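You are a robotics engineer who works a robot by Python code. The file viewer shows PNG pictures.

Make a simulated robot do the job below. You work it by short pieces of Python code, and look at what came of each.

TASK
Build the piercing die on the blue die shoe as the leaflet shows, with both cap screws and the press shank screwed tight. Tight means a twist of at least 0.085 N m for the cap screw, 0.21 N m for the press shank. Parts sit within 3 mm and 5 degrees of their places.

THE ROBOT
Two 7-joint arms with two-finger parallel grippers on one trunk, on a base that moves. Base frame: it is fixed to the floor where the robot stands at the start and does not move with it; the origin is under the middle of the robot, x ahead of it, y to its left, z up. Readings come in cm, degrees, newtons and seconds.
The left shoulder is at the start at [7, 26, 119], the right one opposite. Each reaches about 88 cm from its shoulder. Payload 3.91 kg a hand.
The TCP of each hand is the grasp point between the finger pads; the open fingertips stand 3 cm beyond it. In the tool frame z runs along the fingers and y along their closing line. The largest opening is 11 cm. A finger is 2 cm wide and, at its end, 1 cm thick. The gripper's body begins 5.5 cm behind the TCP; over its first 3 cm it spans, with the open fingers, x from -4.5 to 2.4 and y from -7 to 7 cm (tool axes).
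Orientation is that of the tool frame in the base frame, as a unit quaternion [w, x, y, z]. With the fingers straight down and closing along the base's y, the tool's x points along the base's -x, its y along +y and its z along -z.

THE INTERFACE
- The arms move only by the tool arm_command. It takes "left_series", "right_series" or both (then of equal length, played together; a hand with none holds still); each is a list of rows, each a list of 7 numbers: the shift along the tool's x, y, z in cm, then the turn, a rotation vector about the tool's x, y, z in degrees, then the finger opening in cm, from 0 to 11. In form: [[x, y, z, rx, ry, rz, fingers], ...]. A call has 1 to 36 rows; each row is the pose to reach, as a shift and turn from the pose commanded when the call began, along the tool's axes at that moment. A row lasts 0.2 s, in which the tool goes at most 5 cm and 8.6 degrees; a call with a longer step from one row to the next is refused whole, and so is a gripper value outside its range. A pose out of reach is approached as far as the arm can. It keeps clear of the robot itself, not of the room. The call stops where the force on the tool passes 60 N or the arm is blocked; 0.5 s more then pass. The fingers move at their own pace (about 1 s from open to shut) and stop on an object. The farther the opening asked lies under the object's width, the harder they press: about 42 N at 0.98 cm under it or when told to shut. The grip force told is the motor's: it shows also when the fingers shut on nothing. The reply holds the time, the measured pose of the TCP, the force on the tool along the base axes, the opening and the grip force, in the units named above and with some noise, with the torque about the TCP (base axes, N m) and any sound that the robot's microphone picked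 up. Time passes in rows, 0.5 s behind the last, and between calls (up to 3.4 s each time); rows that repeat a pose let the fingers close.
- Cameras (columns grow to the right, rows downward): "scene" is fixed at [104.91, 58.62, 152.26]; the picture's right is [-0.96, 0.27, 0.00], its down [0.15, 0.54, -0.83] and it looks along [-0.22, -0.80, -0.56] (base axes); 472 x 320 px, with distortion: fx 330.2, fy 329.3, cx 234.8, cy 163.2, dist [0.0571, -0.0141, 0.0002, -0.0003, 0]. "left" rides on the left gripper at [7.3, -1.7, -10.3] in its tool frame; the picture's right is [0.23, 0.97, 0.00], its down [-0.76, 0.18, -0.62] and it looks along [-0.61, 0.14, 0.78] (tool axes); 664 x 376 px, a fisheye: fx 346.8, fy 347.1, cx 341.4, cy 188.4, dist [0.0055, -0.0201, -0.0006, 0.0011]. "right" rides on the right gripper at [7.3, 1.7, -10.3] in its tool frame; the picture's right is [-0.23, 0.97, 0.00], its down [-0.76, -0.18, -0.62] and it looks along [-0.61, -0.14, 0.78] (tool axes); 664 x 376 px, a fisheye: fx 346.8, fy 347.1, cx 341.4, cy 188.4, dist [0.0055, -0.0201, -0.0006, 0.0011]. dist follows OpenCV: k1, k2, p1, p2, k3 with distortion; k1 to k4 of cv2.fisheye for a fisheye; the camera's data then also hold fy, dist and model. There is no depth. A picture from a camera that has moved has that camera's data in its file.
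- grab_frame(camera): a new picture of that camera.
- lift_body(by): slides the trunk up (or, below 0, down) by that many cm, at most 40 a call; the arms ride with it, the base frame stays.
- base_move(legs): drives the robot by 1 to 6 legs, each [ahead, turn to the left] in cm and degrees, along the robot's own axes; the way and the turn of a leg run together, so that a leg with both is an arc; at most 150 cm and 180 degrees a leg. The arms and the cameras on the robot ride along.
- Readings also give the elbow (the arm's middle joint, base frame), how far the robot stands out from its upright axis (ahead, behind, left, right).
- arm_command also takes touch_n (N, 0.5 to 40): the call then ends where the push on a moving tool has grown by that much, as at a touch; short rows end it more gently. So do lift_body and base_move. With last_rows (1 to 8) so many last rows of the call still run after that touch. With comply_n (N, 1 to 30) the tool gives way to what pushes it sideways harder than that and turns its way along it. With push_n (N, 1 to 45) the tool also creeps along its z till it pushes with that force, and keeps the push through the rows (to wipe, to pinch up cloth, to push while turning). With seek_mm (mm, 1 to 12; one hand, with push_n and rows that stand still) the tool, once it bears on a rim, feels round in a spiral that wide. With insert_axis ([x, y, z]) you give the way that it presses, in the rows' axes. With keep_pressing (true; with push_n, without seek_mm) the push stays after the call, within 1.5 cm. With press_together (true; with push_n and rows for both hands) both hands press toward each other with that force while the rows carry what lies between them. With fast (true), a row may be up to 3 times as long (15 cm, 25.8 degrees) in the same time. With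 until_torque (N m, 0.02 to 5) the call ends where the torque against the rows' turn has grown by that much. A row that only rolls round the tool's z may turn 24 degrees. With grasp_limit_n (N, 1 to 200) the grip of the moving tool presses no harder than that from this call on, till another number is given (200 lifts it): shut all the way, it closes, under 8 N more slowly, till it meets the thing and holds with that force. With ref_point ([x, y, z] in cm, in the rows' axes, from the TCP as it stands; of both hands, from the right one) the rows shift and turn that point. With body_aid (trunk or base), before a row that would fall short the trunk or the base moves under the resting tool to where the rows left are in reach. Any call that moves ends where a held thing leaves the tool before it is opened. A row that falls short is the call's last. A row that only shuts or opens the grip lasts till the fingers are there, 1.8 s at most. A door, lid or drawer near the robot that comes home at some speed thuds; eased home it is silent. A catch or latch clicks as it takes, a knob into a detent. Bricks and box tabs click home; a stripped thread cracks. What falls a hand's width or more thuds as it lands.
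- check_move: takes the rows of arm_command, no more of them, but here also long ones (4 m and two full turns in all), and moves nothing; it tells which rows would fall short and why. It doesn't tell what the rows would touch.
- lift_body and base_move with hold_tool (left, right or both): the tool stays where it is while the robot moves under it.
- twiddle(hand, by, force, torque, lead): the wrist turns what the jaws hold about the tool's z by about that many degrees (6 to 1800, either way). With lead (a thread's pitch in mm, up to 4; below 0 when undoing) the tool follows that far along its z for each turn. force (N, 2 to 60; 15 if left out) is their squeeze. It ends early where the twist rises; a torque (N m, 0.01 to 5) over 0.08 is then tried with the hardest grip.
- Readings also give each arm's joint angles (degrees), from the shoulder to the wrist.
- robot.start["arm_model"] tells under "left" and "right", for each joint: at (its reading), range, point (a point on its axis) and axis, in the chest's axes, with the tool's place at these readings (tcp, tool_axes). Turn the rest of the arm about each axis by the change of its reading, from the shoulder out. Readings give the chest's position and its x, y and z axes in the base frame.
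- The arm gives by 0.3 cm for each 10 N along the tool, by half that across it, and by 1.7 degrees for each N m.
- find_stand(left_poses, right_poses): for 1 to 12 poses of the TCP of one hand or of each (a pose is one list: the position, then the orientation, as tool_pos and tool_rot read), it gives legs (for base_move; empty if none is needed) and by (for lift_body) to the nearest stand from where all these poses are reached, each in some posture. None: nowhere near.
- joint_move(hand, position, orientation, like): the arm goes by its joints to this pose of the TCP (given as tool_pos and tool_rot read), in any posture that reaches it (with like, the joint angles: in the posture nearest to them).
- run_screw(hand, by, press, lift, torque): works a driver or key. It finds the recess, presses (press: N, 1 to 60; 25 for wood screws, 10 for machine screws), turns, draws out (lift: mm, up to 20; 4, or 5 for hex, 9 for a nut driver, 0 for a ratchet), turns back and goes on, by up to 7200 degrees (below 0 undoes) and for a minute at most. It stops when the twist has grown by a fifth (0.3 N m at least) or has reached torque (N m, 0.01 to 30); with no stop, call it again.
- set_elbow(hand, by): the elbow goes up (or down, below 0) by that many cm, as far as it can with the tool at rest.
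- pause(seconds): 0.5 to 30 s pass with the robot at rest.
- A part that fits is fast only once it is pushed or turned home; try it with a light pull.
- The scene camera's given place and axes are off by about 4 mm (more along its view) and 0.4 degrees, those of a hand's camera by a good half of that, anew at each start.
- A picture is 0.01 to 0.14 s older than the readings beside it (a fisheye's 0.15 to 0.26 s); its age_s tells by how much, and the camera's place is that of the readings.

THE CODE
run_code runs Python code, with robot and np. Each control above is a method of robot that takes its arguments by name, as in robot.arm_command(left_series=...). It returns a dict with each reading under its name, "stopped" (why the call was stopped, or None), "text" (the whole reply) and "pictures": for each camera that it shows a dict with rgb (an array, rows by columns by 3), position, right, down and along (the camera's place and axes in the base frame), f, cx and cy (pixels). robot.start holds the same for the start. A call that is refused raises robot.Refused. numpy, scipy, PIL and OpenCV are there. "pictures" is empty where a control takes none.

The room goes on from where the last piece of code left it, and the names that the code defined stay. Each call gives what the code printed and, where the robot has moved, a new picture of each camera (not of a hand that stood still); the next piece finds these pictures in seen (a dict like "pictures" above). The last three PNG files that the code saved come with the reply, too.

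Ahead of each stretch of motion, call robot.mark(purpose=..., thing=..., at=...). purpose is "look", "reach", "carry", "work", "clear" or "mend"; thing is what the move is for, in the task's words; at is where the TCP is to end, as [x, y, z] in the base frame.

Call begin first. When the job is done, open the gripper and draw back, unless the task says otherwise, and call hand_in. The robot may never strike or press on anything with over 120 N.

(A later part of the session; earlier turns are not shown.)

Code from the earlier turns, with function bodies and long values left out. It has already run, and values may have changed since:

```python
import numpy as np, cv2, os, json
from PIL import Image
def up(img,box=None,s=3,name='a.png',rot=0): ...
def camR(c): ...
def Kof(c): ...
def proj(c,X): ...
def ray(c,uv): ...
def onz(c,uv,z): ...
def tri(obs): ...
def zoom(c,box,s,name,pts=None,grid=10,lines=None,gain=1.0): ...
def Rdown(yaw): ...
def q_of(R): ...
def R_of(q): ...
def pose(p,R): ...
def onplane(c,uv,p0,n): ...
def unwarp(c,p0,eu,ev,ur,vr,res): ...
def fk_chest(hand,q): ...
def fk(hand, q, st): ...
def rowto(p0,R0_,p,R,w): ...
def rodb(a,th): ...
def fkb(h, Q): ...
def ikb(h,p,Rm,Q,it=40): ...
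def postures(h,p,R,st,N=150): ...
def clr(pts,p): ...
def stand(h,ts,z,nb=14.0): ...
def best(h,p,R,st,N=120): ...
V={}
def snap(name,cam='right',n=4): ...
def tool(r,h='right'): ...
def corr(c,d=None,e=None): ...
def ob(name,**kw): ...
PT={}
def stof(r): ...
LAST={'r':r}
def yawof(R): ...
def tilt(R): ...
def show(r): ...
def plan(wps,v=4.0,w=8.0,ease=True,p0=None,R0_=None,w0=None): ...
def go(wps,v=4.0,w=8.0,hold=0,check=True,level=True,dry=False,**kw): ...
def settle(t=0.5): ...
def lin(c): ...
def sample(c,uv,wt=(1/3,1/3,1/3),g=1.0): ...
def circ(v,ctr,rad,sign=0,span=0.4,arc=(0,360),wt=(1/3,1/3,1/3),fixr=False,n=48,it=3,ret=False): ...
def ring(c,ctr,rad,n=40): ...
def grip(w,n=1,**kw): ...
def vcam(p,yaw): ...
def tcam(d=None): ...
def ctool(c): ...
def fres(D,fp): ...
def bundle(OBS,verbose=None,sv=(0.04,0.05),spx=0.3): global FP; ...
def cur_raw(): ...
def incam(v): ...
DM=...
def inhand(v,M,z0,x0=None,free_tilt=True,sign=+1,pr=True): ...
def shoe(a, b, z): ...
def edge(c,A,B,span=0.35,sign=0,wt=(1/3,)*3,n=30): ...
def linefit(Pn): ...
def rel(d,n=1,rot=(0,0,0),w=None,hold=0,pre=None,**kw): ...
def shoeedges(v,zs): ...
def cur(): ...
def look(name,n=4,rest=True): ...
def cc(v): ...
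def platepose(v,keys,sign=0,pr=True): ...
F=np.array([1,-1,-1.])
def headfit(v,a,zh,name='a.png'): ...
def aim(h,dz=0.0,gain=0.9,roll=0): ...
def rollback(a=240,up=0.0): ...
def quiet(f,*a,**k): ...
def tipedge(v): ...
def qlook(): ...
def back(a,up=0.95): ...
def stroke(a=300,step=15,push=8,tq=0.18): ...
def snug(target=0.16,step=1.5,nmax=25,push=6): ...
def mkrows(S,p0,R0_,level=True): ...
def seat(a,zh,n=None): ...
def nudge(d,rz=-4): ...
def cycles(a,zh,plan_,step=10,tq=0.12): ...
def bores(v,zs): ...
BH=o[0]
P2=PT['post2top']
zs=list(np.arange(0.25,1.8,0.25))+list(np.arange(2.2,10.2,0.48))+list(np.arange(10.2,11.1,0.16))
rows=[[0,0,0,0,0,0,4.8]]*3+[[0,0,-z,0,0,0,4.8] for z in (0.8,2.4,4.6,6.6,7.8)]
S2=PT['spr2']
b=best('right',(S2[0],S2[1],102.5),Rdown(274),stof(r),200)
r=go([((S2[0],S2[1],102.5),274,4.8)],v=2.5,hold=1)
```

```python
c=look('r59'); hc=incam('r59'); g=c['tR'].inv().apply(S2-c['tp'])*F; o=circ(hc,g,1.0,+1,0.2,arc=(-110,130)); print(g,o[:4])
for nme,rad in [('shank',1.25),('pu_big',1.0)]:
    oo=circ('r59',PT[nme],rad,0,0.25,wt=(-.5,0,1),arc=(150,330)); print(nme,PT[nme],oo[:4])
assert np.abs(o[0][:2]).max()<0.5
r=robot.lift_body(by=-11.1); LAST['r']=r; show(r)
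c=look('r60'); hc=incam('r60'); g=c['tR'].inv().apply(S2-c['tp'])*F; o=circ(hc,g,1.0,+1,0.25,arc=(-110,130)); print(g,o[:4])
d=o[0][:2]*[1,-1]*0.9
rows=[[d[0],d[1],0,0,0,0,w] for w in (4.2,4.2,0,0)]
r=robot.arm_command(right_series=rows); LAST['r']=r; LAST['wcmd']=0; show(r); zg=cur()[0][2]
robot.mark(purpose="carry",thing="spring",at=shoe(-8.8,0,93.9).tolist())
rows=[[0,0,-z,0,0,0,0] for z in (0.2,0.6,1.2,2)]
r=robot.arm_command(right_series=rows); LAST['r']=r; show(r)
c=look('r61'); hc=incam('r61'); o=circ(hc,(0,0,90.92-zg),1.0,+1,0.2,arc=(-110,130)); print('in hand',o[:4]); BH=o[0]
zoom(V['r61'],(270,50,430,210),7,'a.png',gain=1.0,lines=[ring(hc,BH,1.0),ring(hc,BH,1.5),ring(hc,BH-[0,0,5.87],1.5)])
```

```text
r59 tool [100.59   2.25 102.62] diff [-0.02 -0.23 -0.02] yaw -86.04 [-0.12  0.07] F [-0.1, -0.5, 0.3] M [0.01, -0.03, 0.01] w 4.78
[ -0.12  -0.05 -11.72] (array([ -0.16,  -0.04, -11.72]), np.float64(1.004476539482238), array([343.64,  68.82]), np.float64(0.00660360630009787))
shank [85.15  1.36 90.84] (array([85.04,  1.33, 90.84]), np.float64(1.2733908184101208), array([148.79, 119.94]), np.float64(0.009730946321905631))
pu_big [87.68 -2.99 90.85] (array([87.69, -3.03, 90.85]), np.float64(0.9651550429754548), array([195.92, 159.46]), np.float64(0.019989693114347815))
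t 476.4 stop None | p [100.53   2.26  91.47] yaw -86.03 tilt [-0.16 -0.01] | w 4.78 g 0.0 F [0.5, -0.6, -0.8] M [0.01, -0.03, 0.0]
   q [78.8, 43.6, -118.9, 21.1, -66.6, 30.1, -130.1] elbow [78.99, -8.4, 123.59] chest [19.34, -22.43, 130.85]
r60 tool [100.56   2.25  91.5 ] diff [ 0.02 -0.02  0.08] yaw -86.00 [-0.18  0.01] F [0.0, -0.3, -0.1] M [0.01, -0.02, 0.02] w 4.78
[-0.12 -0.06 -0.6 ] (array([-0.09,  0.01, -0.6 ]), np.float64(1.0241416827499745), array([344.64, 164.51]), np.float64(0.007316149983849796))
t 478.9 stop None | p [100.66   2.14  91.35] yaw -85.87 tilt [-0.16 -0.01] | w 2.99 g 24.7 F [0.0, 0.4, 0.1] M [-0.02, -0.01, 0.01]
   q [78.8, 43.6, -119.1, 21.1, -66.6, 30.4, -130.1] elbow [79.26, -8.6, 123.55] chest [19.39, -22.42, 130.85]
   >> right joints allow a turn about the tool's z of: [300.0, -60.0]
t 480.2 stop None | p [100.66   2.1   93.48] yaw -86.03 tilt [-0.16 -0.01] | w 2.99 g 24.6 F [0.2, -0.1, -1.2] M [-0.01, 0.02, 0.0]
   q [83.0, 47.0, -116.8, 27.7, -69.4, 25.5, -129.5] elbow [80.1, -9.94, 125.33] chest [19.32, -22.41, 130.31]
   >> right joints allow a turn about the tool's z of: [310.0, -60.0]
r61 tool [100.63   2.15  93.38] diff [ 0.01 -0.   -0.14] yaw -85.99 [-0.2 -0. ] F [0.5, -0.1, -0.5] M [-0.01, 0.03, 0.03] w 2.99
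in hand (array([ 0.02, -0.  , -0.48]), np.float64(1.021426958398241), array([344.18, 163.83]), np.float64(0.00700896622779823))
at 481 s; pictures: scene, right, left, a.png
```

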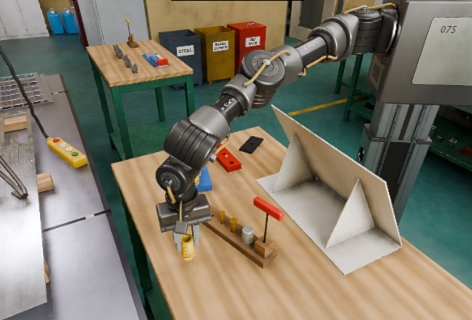

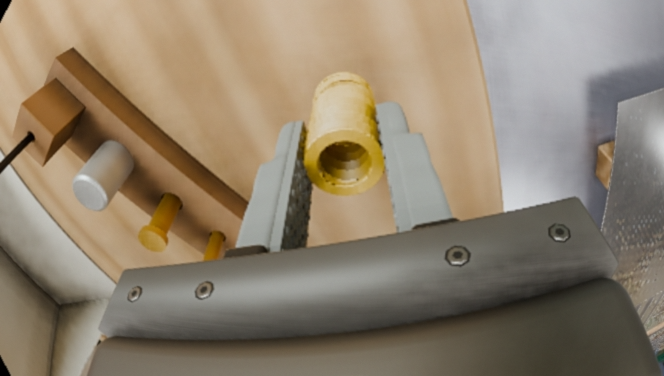

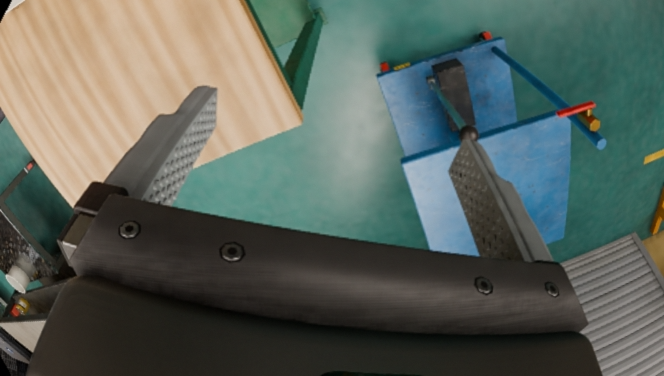

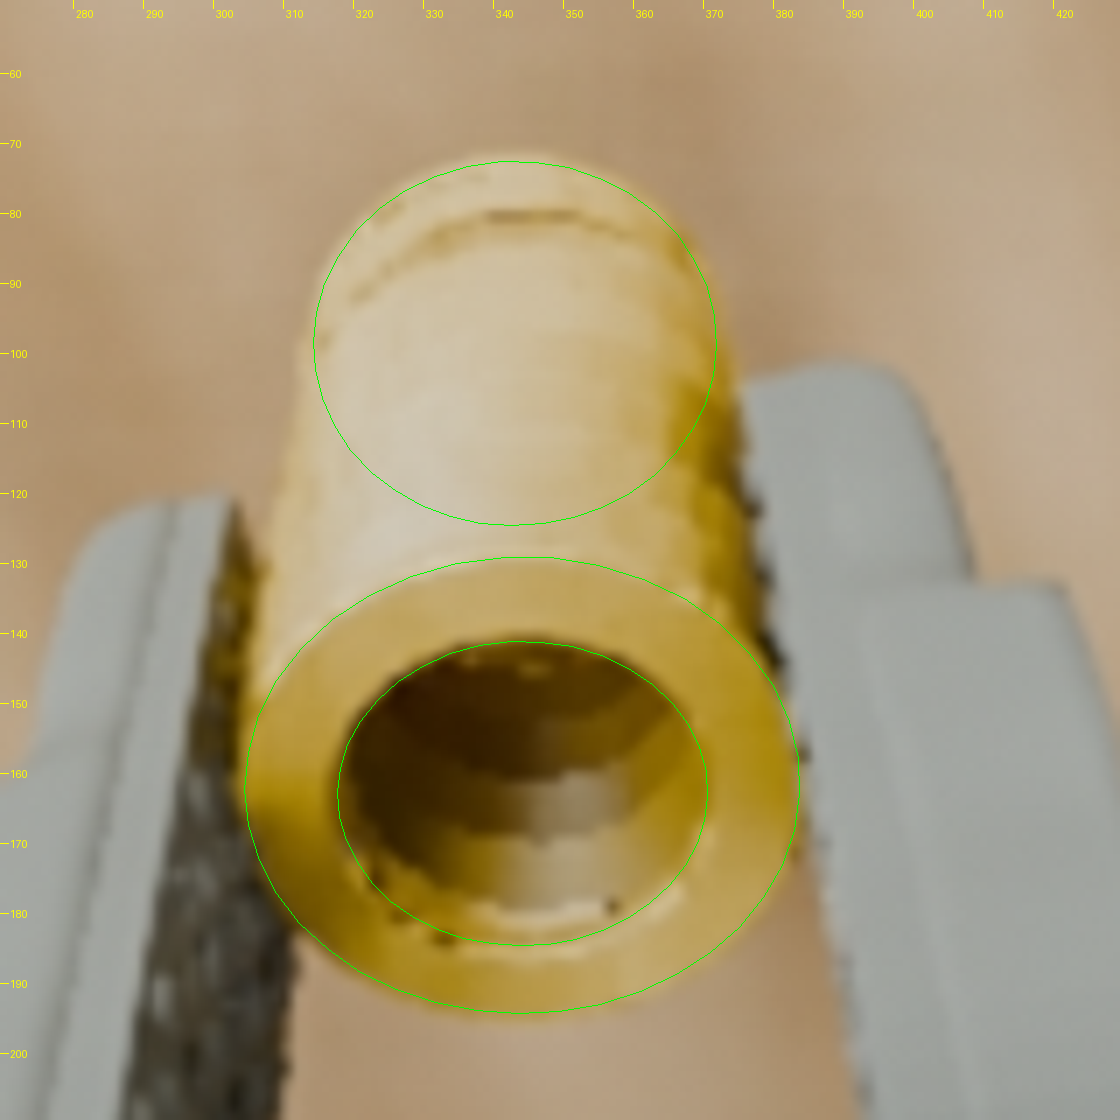

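```python
print(show(LAST['r']))
print(LAST['r'].keys())
```

```text
t 480.7 stop None | p [100.63   2.15  93.45] yaw -86.03 tilt [-0.16 -0.01] | w 2.99 g 24.6 F [0.5, -0.1, -0.5] M [-0.01, 0.03, 0.03]
   q [82.9, 46.9, -116.9, 27.6, -69.4, 25.6, -129.5] elbow [80.05, -9.98, 125.73] chest [19.31, -22.39, 130.34]
None
dict_keys(['stopped', 'text', 'clock', 'left_tool_pos', 'left_tool_rot', 'left_force', 'left_mean force', 'left_moment', 'left_width', 'left_grip_force', 'left_joint angles', 'left_elbow', 'right_tool_pos', 'right_tool_rot', 'right_force', 'right_mean force', 'right_moment', 'right_width', 'right_grip_force', 'right_joint angles', 'right_elbow', 'trunk travel left (down, up)', 'robot x, y, heading', 'stands out', 'chest position', 'chest axes', 'pictures'])
at 481 s; pictures: none, as the robot has not moved
```

```python
r=LAST['r']; print({k:r[k] for k in r if k not in('text','pictures')})
Image.fromarray(V['r61']['rgb']).save('a.png')
s=robot.grab_frame(camera='scene')['pictures']['scene']; zoom(s,(0,0,472,320),2.5,'b.png',grid=50)
```

```text
{'stopped': None, 'clock': 480.7, 'left_tool_pos': [26.22, 29.78, 123.26], 'left_tool_rot': [-0.003, -0.56, 0.828, -0.001], 'left_force': [0.0, 0.1, -0.2], 'left_mean force': [0.09, 0.29, 0.52], 'left_moment': [0.03, 0.02, 0.03], 'left_width': 11.03, 'left_grip_force': 0.1, 'left_joint angles': [122.2, 17.0, -102.3, 96.8, -84.1, 30.4, 168.2], 'left_elbow': [2.14, 26.42, 149.27], 'right_tool_pos': [100.63, 2.15, 93.45], 'right_tool_rot': [-0.001, 0.682, 0.731, -0.001], 'right_force': [0.5, -0.1, -0.5], 'right_mean force': [0.2, 0.24, -1.19], 'right_moment': [-0.01, 0.03, 0.03], 'right_width': 2.99, 'right_grip_force': 24.6, 'right_joint angles': [82.9, 46.9, -116.9, 27.6, -69.4, 25.6, -129.5], 'right_elbow': [80.05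, -9.98, 125.73], 'trunk travel left (down, up)': [-81.6, 12.4], 'robot x, y, heading': [19.43, -22.47, 68.0], 'stands out': [63.2, 28.4, 40.7, 72.2], 'chest position': [19.31, -22.39, 130.34], 'chest axes': [[0.3751, 0.927, -0.0003], [-0.927, 0.3751, 0.0003], [0.0004, 0.0002, 1.0]]}
at 481 s; pictures: a.png, b.png
```

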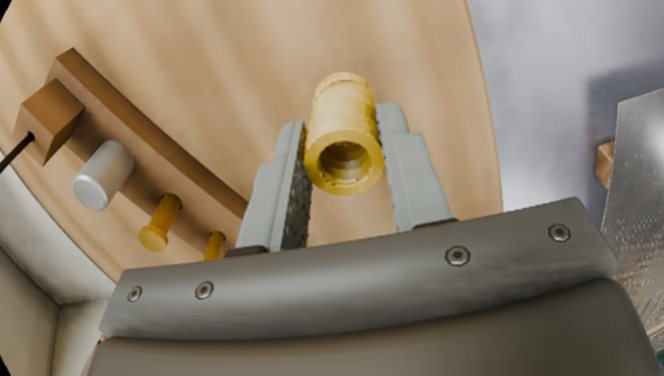

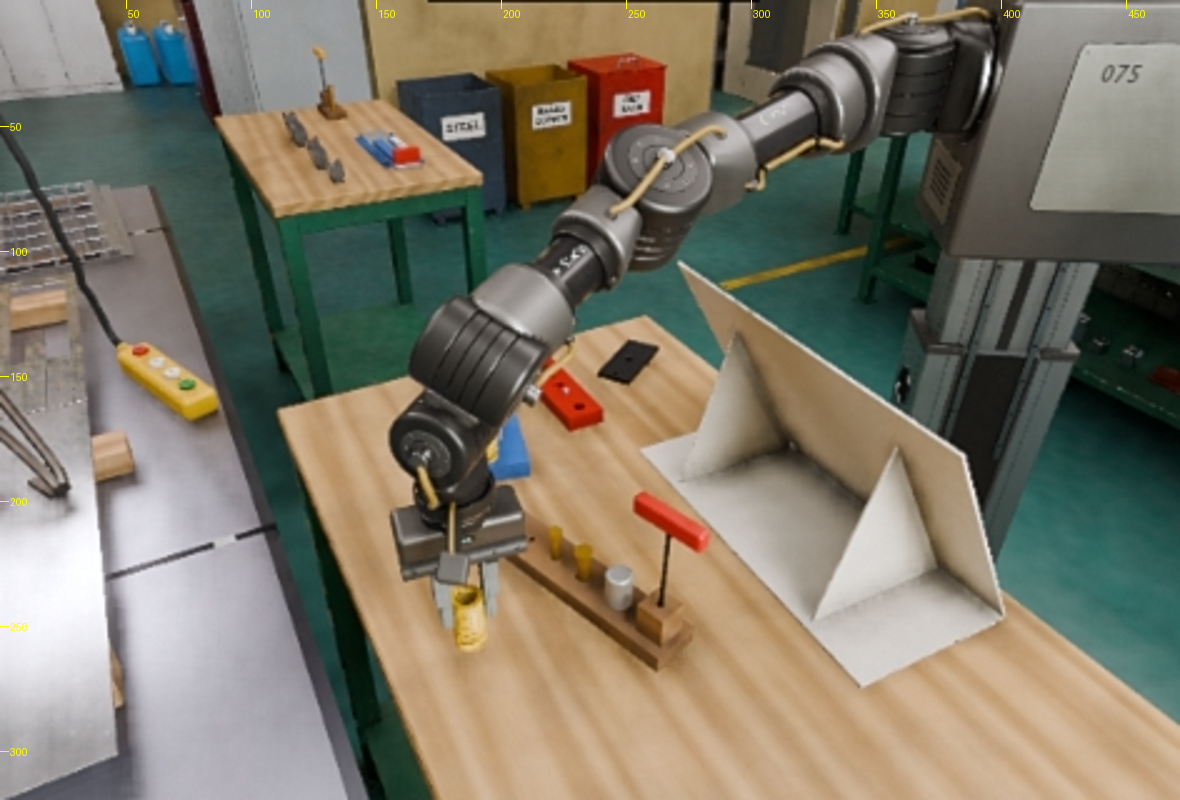

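```python
robot.mark(purpose='carry',thing='spring',at=[93.75,-43.85,93.95])
LAST['r']=robot.lift_body(by=12); show(LAST['r'])
LAST['r']=robot.base_move(legs=[[0,-26]]); show(LAST['r'])
print(LAST['r']['robot x, y, heading'])
print(PT.keys())
```

```text
t 482.9 stop None | p [100.64   2.28 105.27] yaw -86.03 tilt [-0.16 -0.01] | w 2.99 g 24.7 F [-0.2, -0.3, -1.8] M [-0.02, -0.01, 0.0]
   q [82.7, 46.6, -117.3, 27.4, -68.9, 26.1, -129.2] elbow [79.98, -9.62, 137.42] chest [19.24, -22.55, 142.51]
t 485.1 stop None | p [103.03 -36.36 105.36] yaw -112.27 tilt [ 0.06 -0.1 ] | w 2.99 g 25.2 F [-0.2, -0.5, -1.4] M [0.01, 0.0, 0.0]
   q [82.9, 47.3, -116.4, 28.7, -69.1, 24.4, -128.8] elbow [79.53, -38.39, 137.57] chest [19.43, -22.59, 142.47]
[19.24, -22.49, 41.6]
dict_keys(['sh_t1', 'sh_t2', 'sh_big', 'sh_small', 'post1top', 'post2top', 'pin1top', 'pin2top', 'red_h1', 'red_h2', 'red_c', 'red_p1', 'red_p2', 'sb', 'bb', 'spr1', 'spr2', 'die_big', 'die_small', 'die_d1', 'die_d2', 'die_s1', 'die_s2', 'pu_big', 'pu_small', 'shank', 'keyhole', 'blk_c', 'blk_h1', 'blk_h2', 'lf1', 'lf2', 'lf3', 'lf4', 'leafcorner', 'scr1', 'scr2', 'keytip'])
at 485 s; pictures: scene, right, left
```

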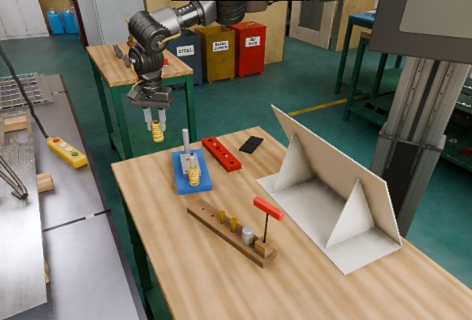

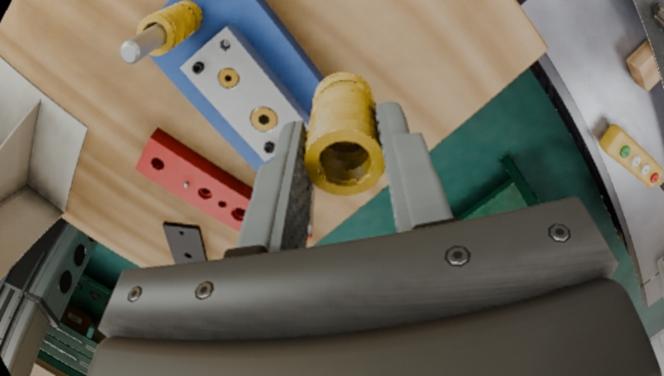

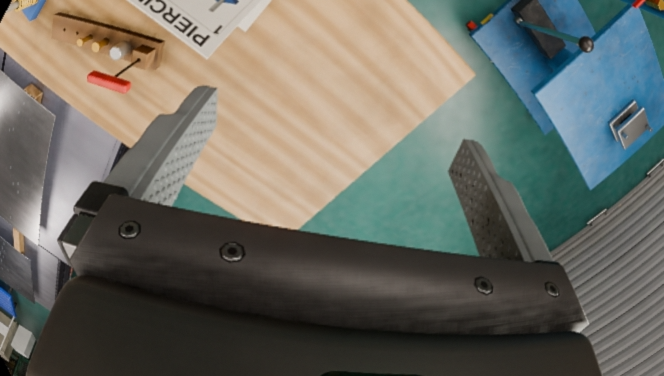

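```python
print(PT['post1top'],PT['post2top'])
go([([96.7,-43.85,104.4],268,LAST['wcmd'])],v=2.5,w=6)
c=look('r62')
zoom(c,(220,0,460,220),4,'a.png',lines=[ring(corr(c),[93.75,-43.85,97.15],0.85)],grid=20)
```

```text
[ 93.7  -43.84  97.17] [ 94.37 -26.28  97.17]
t 486.6 stop None | p [ 96.85 -43.61 104.6 ] yaw -92.11 tilt [-0.08  0.08] | w 2.99 g 24.3 F [0.2, -0.4, -1.5] M [0.04, 0.01, -0.01]
   q [84.9, 69.4, -110.6, 63.7, -66.1, 9.4, -139.6] elbow [76.49, -52.29, 140.0] chest [19.21, -22.57, 142.57]
   >> right joints allow a turn about the tool's z of: [320.0, -40.0]
r62 tool [ 96.83 -43.7  104.58] diff [ 0.04 -0.19 -0.02] yaw -92.14 [-0.02  0.12] F [0.1, -0.3, -1.1] M [0.0, 0.01, 0.01] w 2.99
at 487 s; pictures: scene, right, a.png
```

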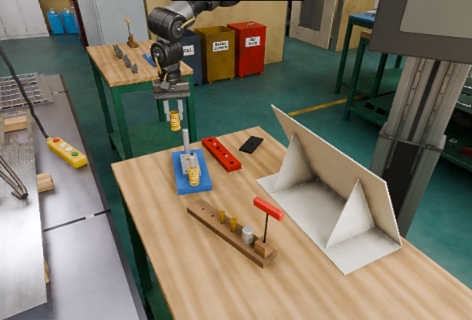

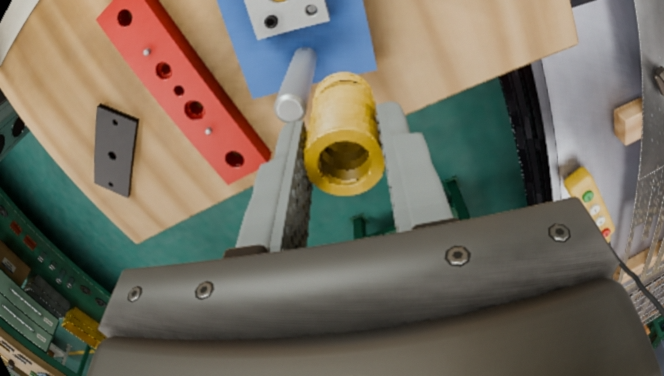

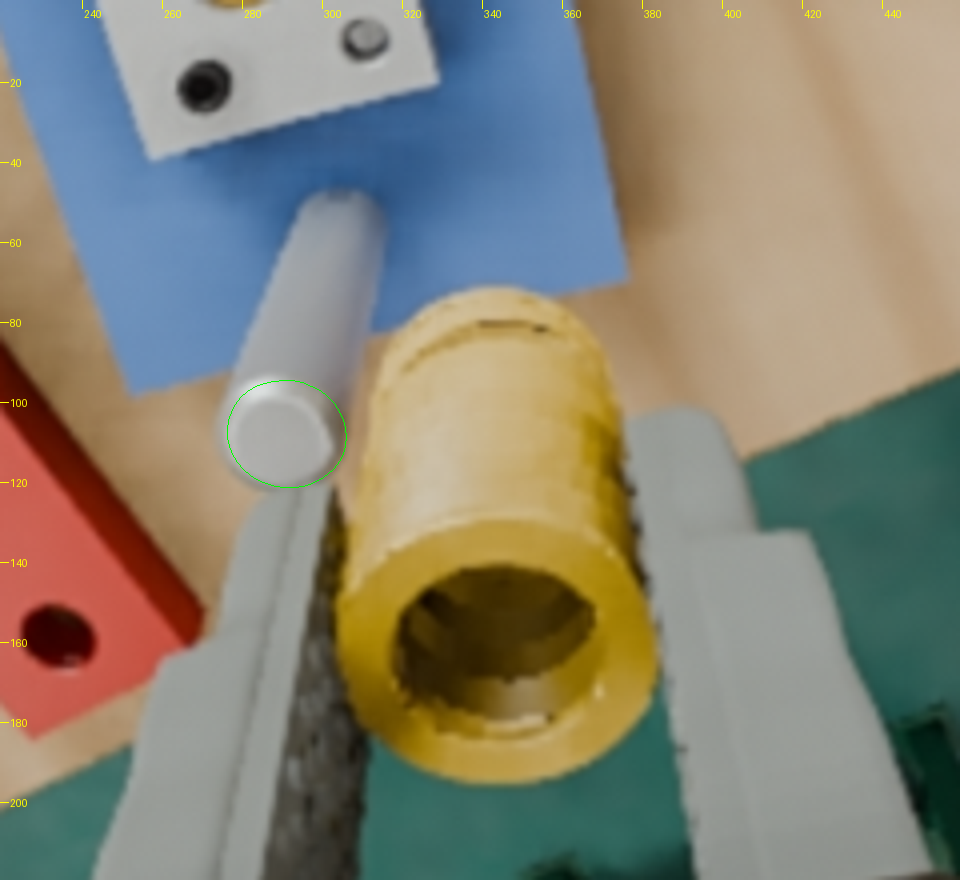

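```python
c=V['r62']; hc=incam('r62'); F=np.array([1,-1,-1.])
ph=c['tR'].inv().apply(np.array([93.72,-43.85,97.17])-c['tp'])*F; print('prior',ph)
p0=onz(hc,np.array([289.5,109.]),ph[2]); print('by eye',p0)
o1=circ(hc,p0,0.65,0,0.25); print('flat',o1[:4])
o2=circ(hc,p0-[0,0,0.3],0.95,0,0.15,arc=(30,330)); print('outer',o2[:4])
t=circ(hc,[0,0,-0.5],1.5,0,0.12,arc=(90,270),wt=(0.5,0.5,-1)); print('spring top',t[:4])
ti=circ(hc,[0,0,-0.5],1.0,1,0.2); print('spring top inner',ti[:4])
b=circ(hc,[0,0,-6.4],1.5,-1,0.2,arc=(-70,70),wt=(0.5,0.5,-1),fixr=True); print('spring bottom',b[:4])
zoom(c,(250,50,410,210),6,'a.png',lines=[ring(hc,o1[0],o1[1]),ring(hc,o2[0],o2[1]),ring(hc,t[0],t[1]),ring(hc,ti[0],ti[1]),ring(hc,b[0],b[1])],grid=20)
```

```text
prior [-0.28  3.1  -7.41]
by eye [-0.3   3.17 -7.41]
flat (array([-0.37,  3.17, -7.41]), np.float64(0.7093443066630857), array([289.78, 110.09]), np.float64(0.031846706833214236))
outer (array([-0.3 ,  3.26, -7.71]), np.float64(0.862443846325979), array([288.67, 107.2 ]), np.float64(0.0150852130285139))
spring top (array([-0.06, -0.  , -0.5 ]), np.float64(1.5064868293299114), array([344.75, 165.23]), np.float64(0.006463224155750536))
spring top inner (array([ 0.02,  0.  , -0.5 ]), np.float64(1.0141169469967717), array([344.1 , 163.65]), np.float64(0.011666690293396877))
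spring bottom (array([ 0.07, -0.02, -6.4 ]), 1.5, array([343.15,  98.2 ]), np.float64(0.006822858248064192))
at 487 s; pictures: a.png
```

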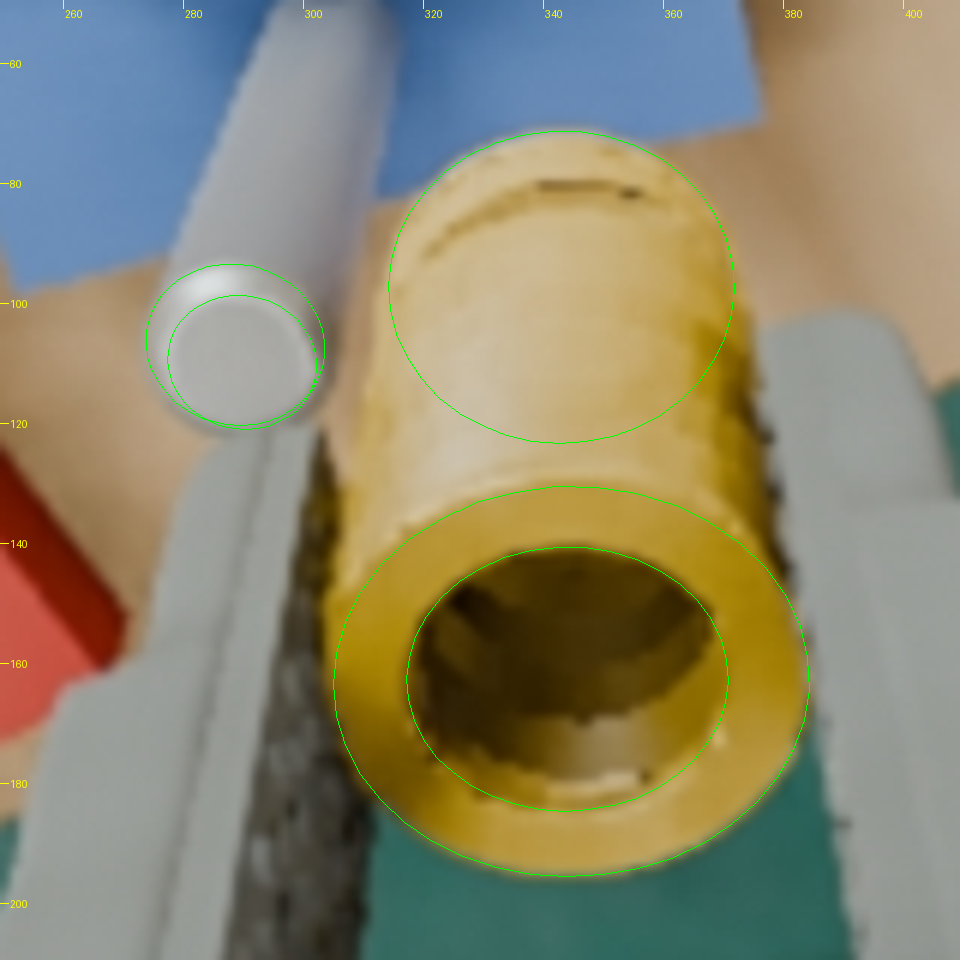

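```python
w=LAST['wcmd']
rows=[[-0.12,-1.06,0,0,0,0,w],[-0.24,-2.12,0.1,0,0,0,w],[-0.33,-3.0,0.2,0,0,0,w],[-0.35,-3.17,0.3,0,0,0,w]]
rows+=[[-0.35,-3.17,0.3+0.2*i,0,0,0,w] for i in range(1,10)]
r=robot.arm_command(right_series=rows,touch_n=5); LAST['r']=r; show(r)
c=look('r63'); zoom(c,(220,0,460,220),4,'a.png',grid=20)
```

```text
t 490.4 stop stopped in row 11 (right hand): the force on the tool changed by as much as was asked; the commanded pose now lies on the row's line, as far along as the tool got | p [ 93.62 -43.95 103.44] yaw -92.10 tilt [0.65 0.31] | w 2.99 g 24.6 F [2.4, 1.4, -1.0] M [0.05, -0.11, 0.01]
   q [83.0, 74.5, -109.1, 75.3, -63.7, 4.4, -134.0] elbow [74.83, -55.31, 139.68] chest [19.24, -22.53, 142.56]
   >> right joints allow a turn about the tool's z of: [310.0, -40.0]
   >> stopped in row 11 (right hand): the force on the tool changed by as much as was asked; the commanded pose now lies on the row's line, as far along as the tool got
r63 tool [ 93.68 -43.9  103.42] diff [ 0.04  0.08 -0.06] yaw -92.08 [0.38 0.23] F [3.6, 2.6, -2.1] M [0.09, -0.19, 0.04] w 2.99
at 491 s; pictures: scene, right, a.png
```

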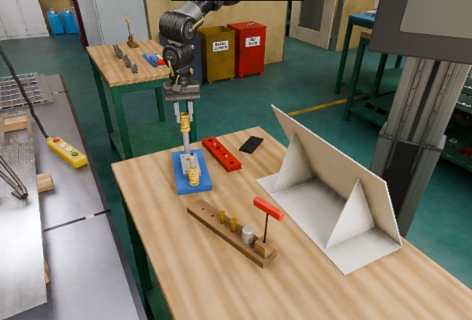

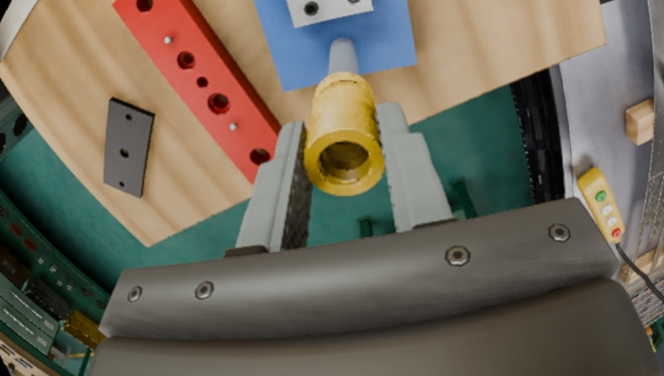

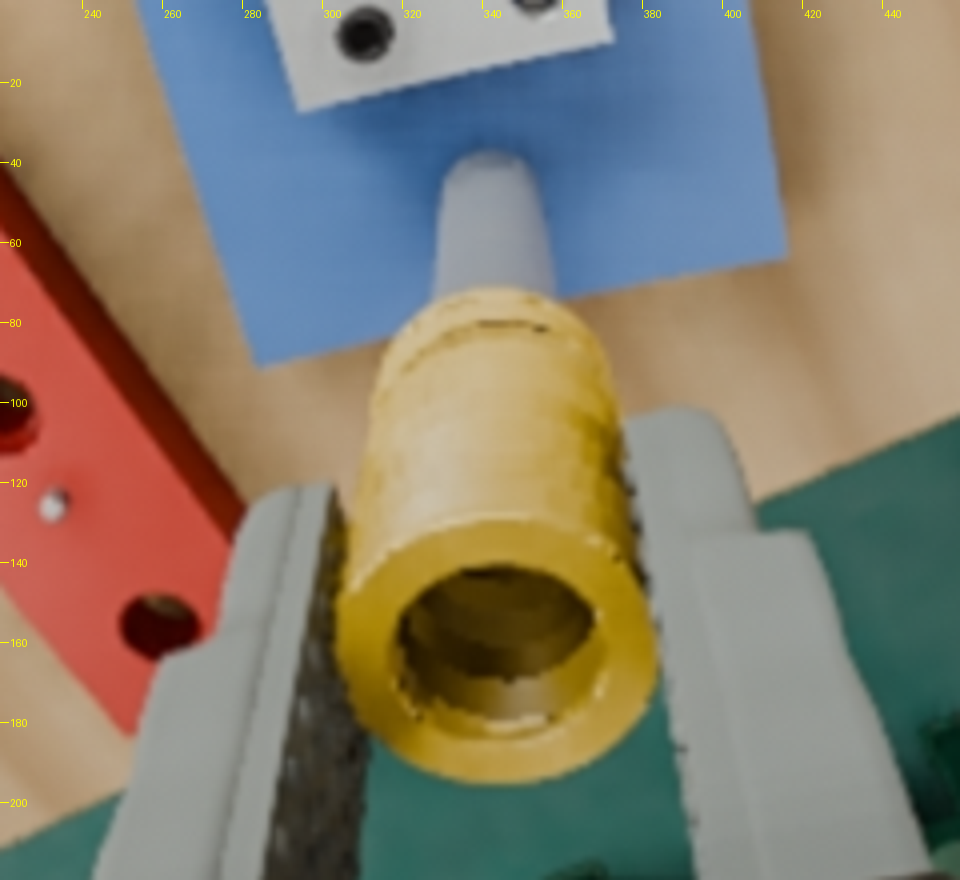

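```python
R=V['r63']['tR']; d=R.inv().apply([0.14,0.10,0]); print(d)
rows=[[d[0],d[1],0.1,0,0,0,w]]+[[d[0],d[1],0.1+0.25*i,0,0,0,w] for i in range(1,5)]+[[d[0],d[1],1.1+0.45*i,0,0,0,w] for i in range(1,18)]+[[d[0],d[1],8.75+0.2*i,0,0,0,w] for i in range(1,7)]
r=robot.arm_command(right_series=rows,touch_n=8); LAST['r']=r; show(r)
c=look('r64')
```

```text
[0.11 0.14 0.  ]
t 496.9 stop None | p [ 93.69 -43.93  93.9 ] yaw -92.27 tilt [0.08 0.08] | w 2.97 g 24.2 F [3.2, 0.3, 5.8] M [-0.03, 0.03, 0.0]
   q [68.2, 66.0, -110.5, 62.7, -49.5, 9.2, -134.3] elbow [76.2, -51.4, 135.04] chest [19.22, -22.39, 142.6]
   >> right joints allow a turn about the tool's z of: [330.0, -50.0]
r64 tool [ 93.71 -43.92  93.87] diff [ 0.05  0.01 -0.06] yaw -92.19 [0.11 0.05] F [3.0, 0.7, 5.5] M [-0.02, 0.05, -0.01] w 2.97
at 497 s; pictures: scene, right
```

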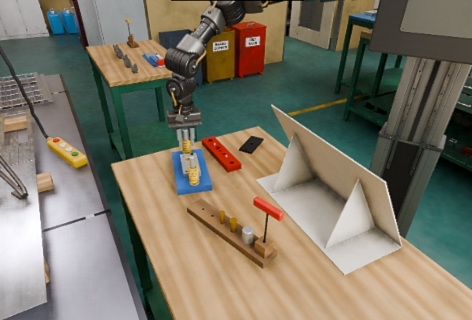

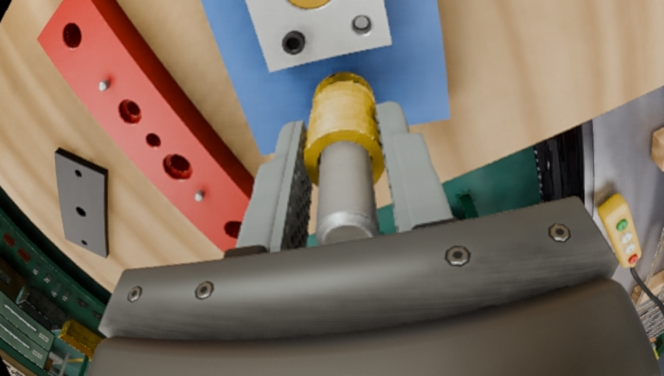

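```python
for k in ['red_h1','red_h2','red_c','red_p1','red_p2','blk_c','blk_h1','blk_h2']: print(k,PT[k])
RC=np.array([81.65,-42.98]); RY=103.2; ZR=87.18
def red(a,b,z=ZR):
    u=np.array([np.cos(np.radians(RY)),np.sin(np.radians(RY))]); return np.r_[RC+a*u+b*np.array([u[1],-u[0]]),z]
RM={'c':(0,0,0.5),'sm':(2.4,0,0.85),'bg':(-2.4,0,1.0),'h2':(8.8,0,0.83),'h1':(-8.8,0,0.95)}
for v in ['r62','r63','r64']:
    c=corr(V[v]); L=[]
    for k,m in RM.items():
        try:
            o=circ(c,red(m[0],m[1]),m[2],1,0.35,wt=(1,0,0)); print(v,k,o[0].round(2),round(o[1],3),round(o[3],3)); L.append(ring(c,o[0],o[1]))
        except Exception as e: print(v,k,e)
zoom(V['r64'],(20,0,280,270),4,'a.png',lines=L,grid=20,gain=1.3)
```

```text
red_h1 [ 83.65 -51.56  87.14]
red_h2 [ 79.65 -34.42  87.18]
red_c [ 81.65 -42.98  87.19]
red_p1 [ 82.76 -47.65  87.67]
red_p2 [ 80.56 -38.3   87.67]
blk_c [ 68.14 -47.15  85.78]
blk_h1 [ 64.92 -50.71  85.67]
blk_h2 [ 71.49 -43.65  85.69]
r62 c [ 81.6  -42.98  87.18] 0.503 0.006
r62 sm [ 81.02 -40.65  87.18] 0.811 0.016
r62 bg [ 82.12 -45.31  87.18] 1.019 0.025
r62 h2 [ 79.59 -34.43  87.18] 0.809 0.009
r62 h1 [ 83.61 -51.53  87.18] 0.951 0.014
r63 c [ 81.78 -42.95  87.18] 0.491 0.005
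r63 sm [ 81.22 -40.6   87.18] 0.808 0.021
r63 bg [ 82.3  -45.32  87.18] 1.01 0.028
r63 h2 [ 79.82 -34.43  87.18] 0.815 0.01
r63 h1 [ 83.77 -51.49  87.18] 0.953 0.014
r64 c [ 81.71 -42.98  87.18] 0.514 0.009
r64 sm [ 81.18 -40.64  87.18] 0.822 0.01
r64 bg [ 82.26 -45.3   87.18] 1.023 0.014
r64 h2 [ 79.75 -34.44  87.18] 0.81 0.009
r64 h1 [ 83.68 -51.52  87.18] 0.924 0.011
at 497 s; pictures: a.png
```

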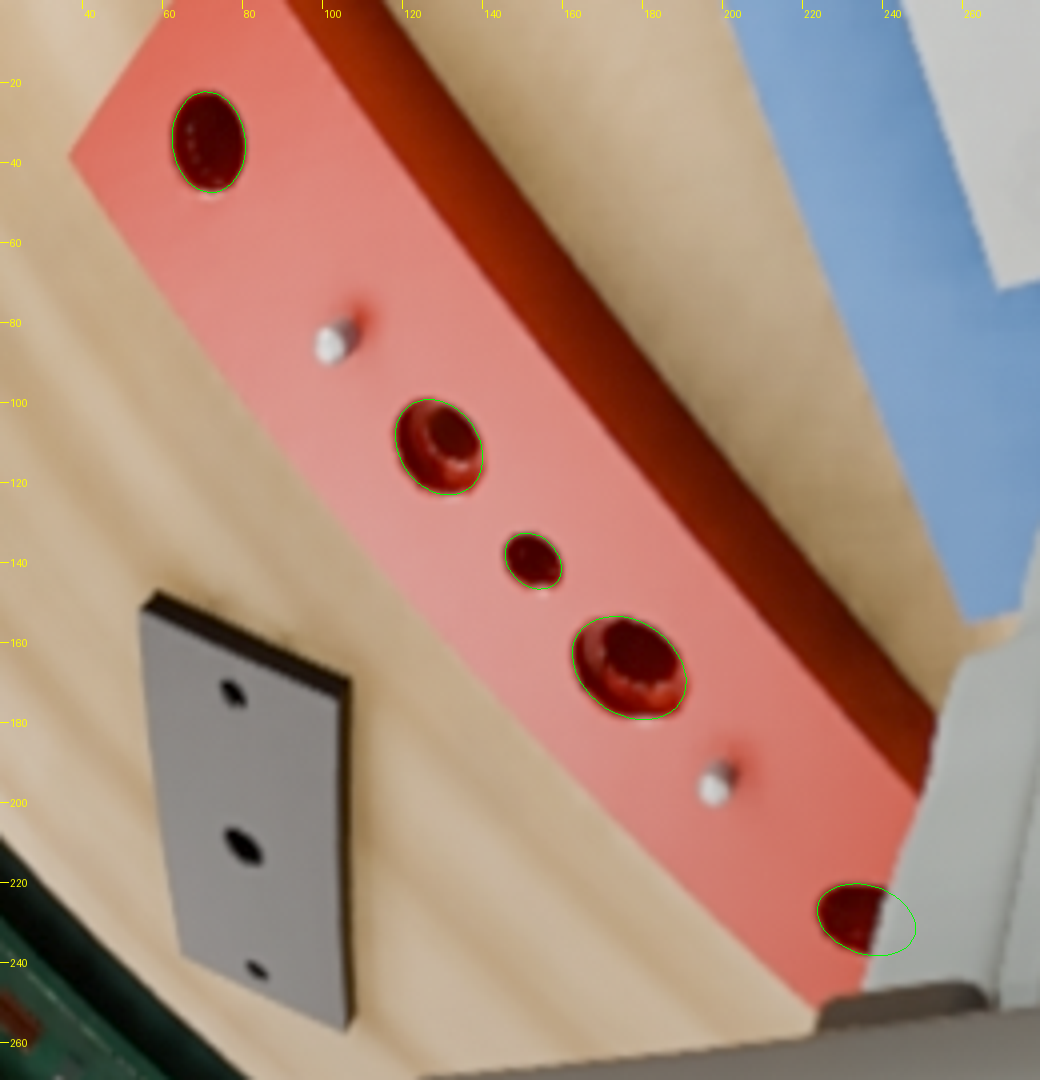

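```python
RC=np.array([81.69,-42.97]); RY=103.1
RM={'c':(0,0,0.5),'sm':(2.4,0,0.81),'bg':(-2.4,0,1.015),'h2':(8.8,0,0.81),'h1':(-8.8,0,0.95)}
robot.mark(purpose='clear',thing='spring',at=[93.7,-43.9,101.3])
grip(4.8)
p,R=cur()
robot.mark(purpose='reach',thing='red punch holder',at=[81.69,-42.97,88.2])
go([([93.72,-43.9,101.0],268,4.8),([90.5,-43.6,102.0],272,6.0),([83,-43.1,98],281,7.2),([81.69,-42.97,92.0],283.1,7.2)],v=2.5,w=6,grasp_limit_n=200)
c=look('r65')
```

```text
t 498.8 stop None | p [ 93.72 -43.94  93.87] yaw -92.11 tilt [-0.08  0.08] | w 4.8 g 0.0 F [-0.3, 0.6, 0.4] M [0.0, 0.02, 0.02]
   q [68.3, 65.9, -110.5, 62.6, -49.7, 9.3, -134.4] elbow [76.33, -51.1, 134.67] chest [19.3, -22.38, 142.54]
   >> right joints allow a turn about the tool's z of: [330.0, -50.0]
t 501.8 stop None | p [ 81.67 -43.02  91.81] yaw -76.76 tilt [ 0.02 -0.16] | w 7.22 g 0.0 F [0.4, -0.1, 0.2] M [-0.01, 0.01, -0.01]
   q [63.6, 74.5, -112.0, 92.5, -42.8, -8.8, -135.8] elbow [73.83, -56.4, 136.04] chest [19.33, -22.36, 142.54]
   >> right joints allow a turn about the tool's z of: [310.0, -40.0]
r65 tool [ 81.75 -42.99  91.76] diff [ 0.18  0.07 -0.13] yaw -76.79 [ 0.04 -0.18] F [-1.6, 0.9, -0.6] M [-0.02, 0.02, 0.02] w 7.22
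at 502 s; pictures: scene, right
```

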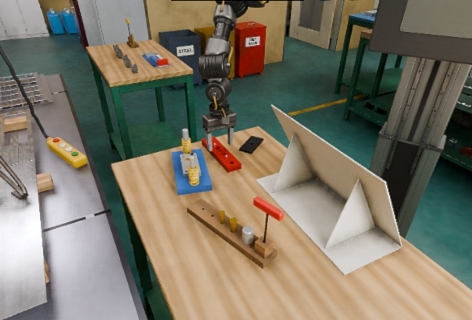

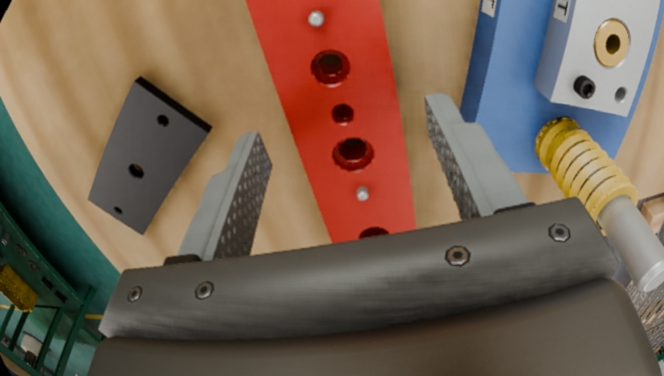

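```python
RH={k:RM[k] for k in('c','sm','bg')}
def redhand(v,z,keys=('c','sm','bg'),x0=(0,0,0)):
    hc=incam(v); out={}
    U=[circ(hc,[x0[0]+RM[k][0],x0[1],z],RM[k][2],1,0.3,wt=(1,0,0)) for k in keys]
    for k,o in zip(keys,U): print(k,o[0].round(3),round(o[1],3),round(o[3],3))
    return U
U=redhand('r65',ZR-91.76)
hc=incam('r65'); z=ZR-91.76
for s in(1,-1):
    E=edge(hc,[-7,2.5*s,z],[4.5,2.5*s,z],0.4,0,wt=(0,1,0)); print(s,linefit(E))
zoom(V['r65'],(220,0,460,250),4,'a.png',lines=[ring(hc,o[0],o[1]) for o in U],grid=20,gain=1.3)
```

```text
c [ 0.11  0.04 -4.58] 0.511 0.008
sm [ 2.51  0.04 -4.58] 0.85 0.014
bg [-2.3   0.07 -4.58] 1.025 0.026
1 (array([-1.25,  2.72, -4.58]), np.float64(0.0839496193714735), np.float64(0.007889303810889599))
-1 (array([-1.25, -2.66, -4.58]), np.float64(0.1203163543258427), np.float64(0.012798833219847528))
at 502 s; pictures: a.png
```

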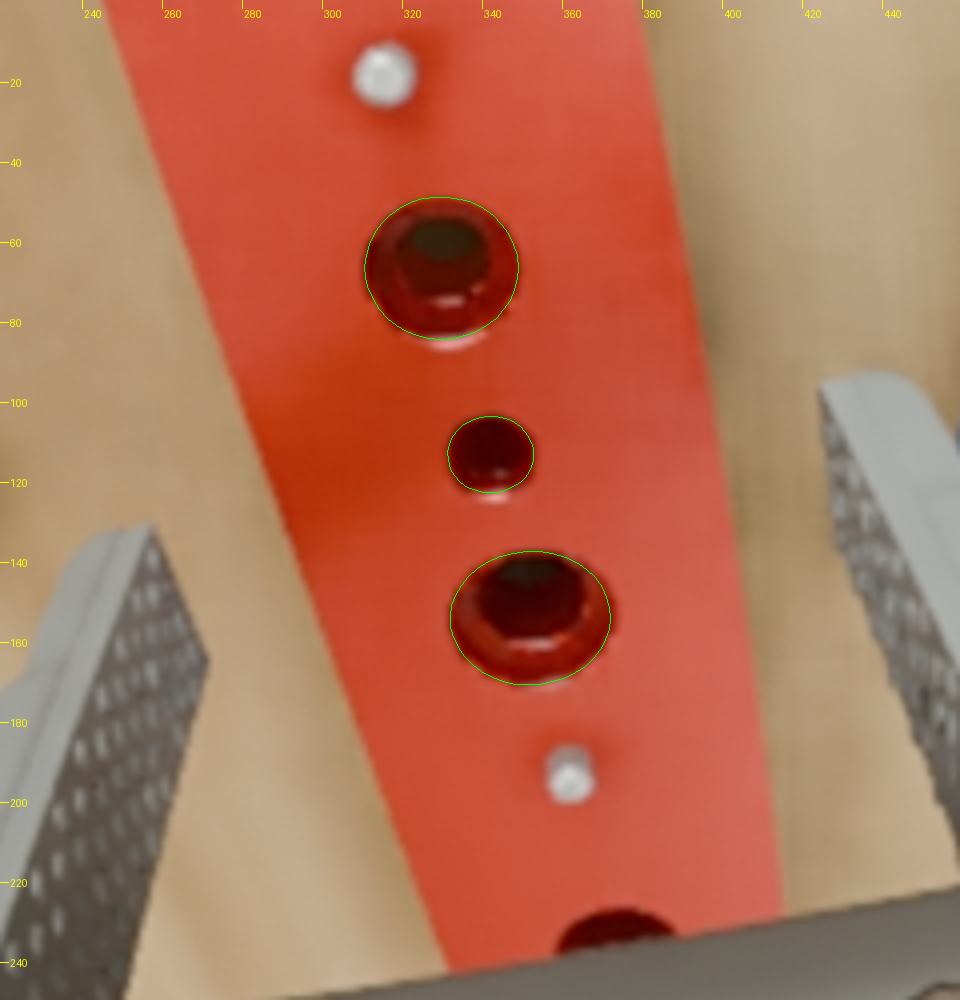

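```python
rows=[[0.08*f,-0.04*f,3.55*f,0,0,0,7.2] for f in(0.3,0.6,0.85,0.96,1.0)]
r=robot.arm_command(right_series=rows,touch_n=6); LAST['r']=r; LAST['wcmd']=7.2; show(r)
if not r['stopped']:
    grip(0,grasp_limit_n=200)
    c=look('r66')
    U=redhand('r66',ZR-c['tp'][2])
```

```text
t 504.3 stop None | p [ 81.6  -42.86  88.19] yaw -76.76 tilt [ 0.02 -0.16] | w 7.22 g 0.0 F [-0.6, -0.2, -1.0] M [-0.02, 0.01, 0.04]
   q [60.2, 70.1, -115.1, 87.1, -36.4, -7.6, -135.7] elbow [74.53, -54.73, 133.88] chest [19.32, -22.52, 142.64]
   >> right joints allow a turn about the tool's z of: [320.0, -40.0]
t 505.4 stop None | p [ 81.6  -42.85  88.19] yaw -76.93 tilt [ 0.2 -0.3] | w 5.39 g 42.0 F [2.2, -0.7, 0.1] M [0.06, 0.13, 0.05]
   q [60.2, 70.0, -115.1, 87.1, -36.5, -7.6, -135.7] elbow [74.53, -54.73, 133.88] chest [19.31, -22.52, 142.64]
   >> right joints allow a turn about the tool's z of: [320.0, -40.0]
r66 tool [ 81.55 -42.93  88.22] diff [-0.02 -0.14  0.07] yaw -76.92 [ 0.1  -0.28] F [-1.0, -1.1, 2.0] M [0.14, -0.13, -0.01] w 5.39
c [-0.09  0.01 -1.04] 0.515 0.015
sm [ 2.32  0.   -1.04] 0.841 0.007
bg [-2.48 -0.01 -1.04] 1.022 0.018
at 506 s; pictures: scene, right
```

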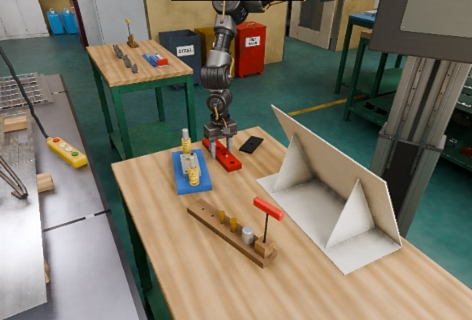

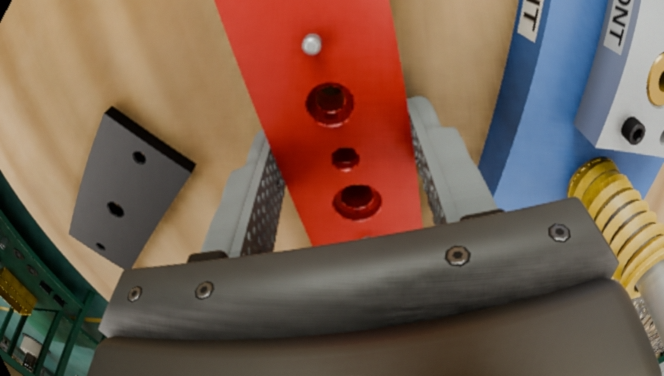

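```python
robot.mark(purpose='carry',thing='red punch holder',at=list(map(float,shoe(0,0,96.3))))
rows=[[0,0,-z,0,0,0,0] for z in(0.15,0.35,0.6,0.9,1.3,1.8,2.4)]
r=robot.arm_command(right_series=rows); LAST['r']=r; show(r)
c=look('r67'); print(LAST['r']['right_mean force'])
x,U=inhand('r67',RH,-1.04)
```

```text
t 507.7 stop None | p [ 81.58 -42.74  90.39] yaw -76.76 tilt [ 0.09 -0.07] | w 5.39 g 42.5 F [0.5, 0.5, -6.3] M [-0.02, 0.01, 0.0]
   q [62.9, 72.7, -114.0, 90.9, -40.1, -8.6, -135.4] elbow [74.12, -55.59, 135.19] chest [19.39, -22.43, 142.73]
   >> right joints allow a turn about the tool's z of: [310.0, -40.0]
r67 tool [ 81.56 -42.93  90.43] diff [ 0.14 -0.15 -0.13] yaw -76.79 [-0.02 -0.11] F [0.6, -0.1, -6.2] M [0.0, 0.02, 0.0] w 5.39
[0.21, 0.03, -6.07]
r67 in hand [-0.066, 0.001, -1.015, -0.0, -0.091, -0.082] res [[-0.0, -0.0], [0.0, 0.0], [0.0, 0.0]]
at 508 s; pictures: scene, right
```

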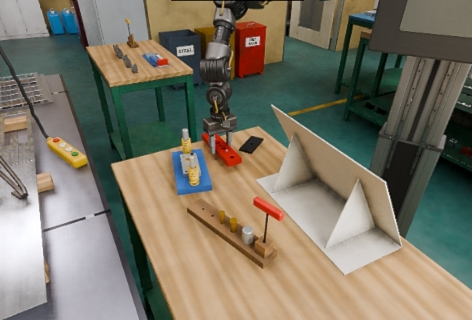

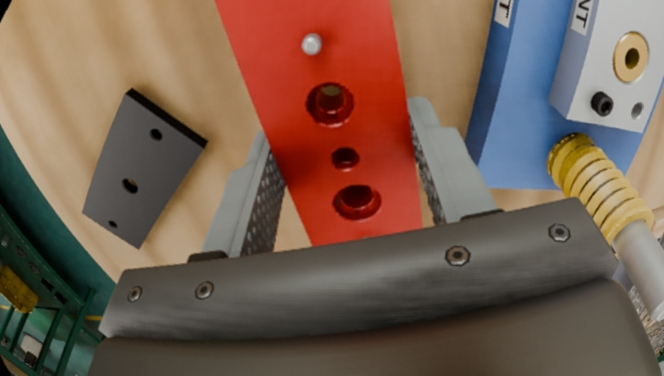

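```python
p,R=cur()
go([([81.6,-42.9,96],283,0),([83,-41.5,101.3],279,0),(shoe(0,-5.0,101.6),267.9,0)],v=2.0,w=4)
c=look('r68'); print(DM)
```

```text
t 511.2 stop None | p [ 89.15 -34.95 101.8 ] yaw -92.11 tilt [0.08 0.08] | w 5.39 g 42.8 F [-0.4, -1.1, -6.2] M [-0.02, -0.02, 0.0]
   q [78.9, 68.6, -104.9, 87.0, -64.4, -2.7, -118.0] elbow [76.66, -51.84, 138.74] chest [19.4, -22.45, 142.68]
   >> right joints allow a turn about the tool's z of: [290.0, -60.0]
r68 tool [ 89.13 -34.93 101.75] diff [-0.08  0.   -0.07] yaw -91.94 [0.02 0.1 ] F [0.0, 0.2, -6.9] M [-0.01, 0.02, -0.01] w 5.39
{'die_big': (-2.4, 0, 1.22), 'die_small': (2.4, 0, 0.91), 'die_d1': (4.8, -1.7, 0.41), 'die_s1': (4.8, 1.3, 0.35), 'die_d2': (-4.8, -1.7, 0.41), 'die_s2': (-4.8, 1.3, 0.35)}
at 512 s; pictures: scene, right
```

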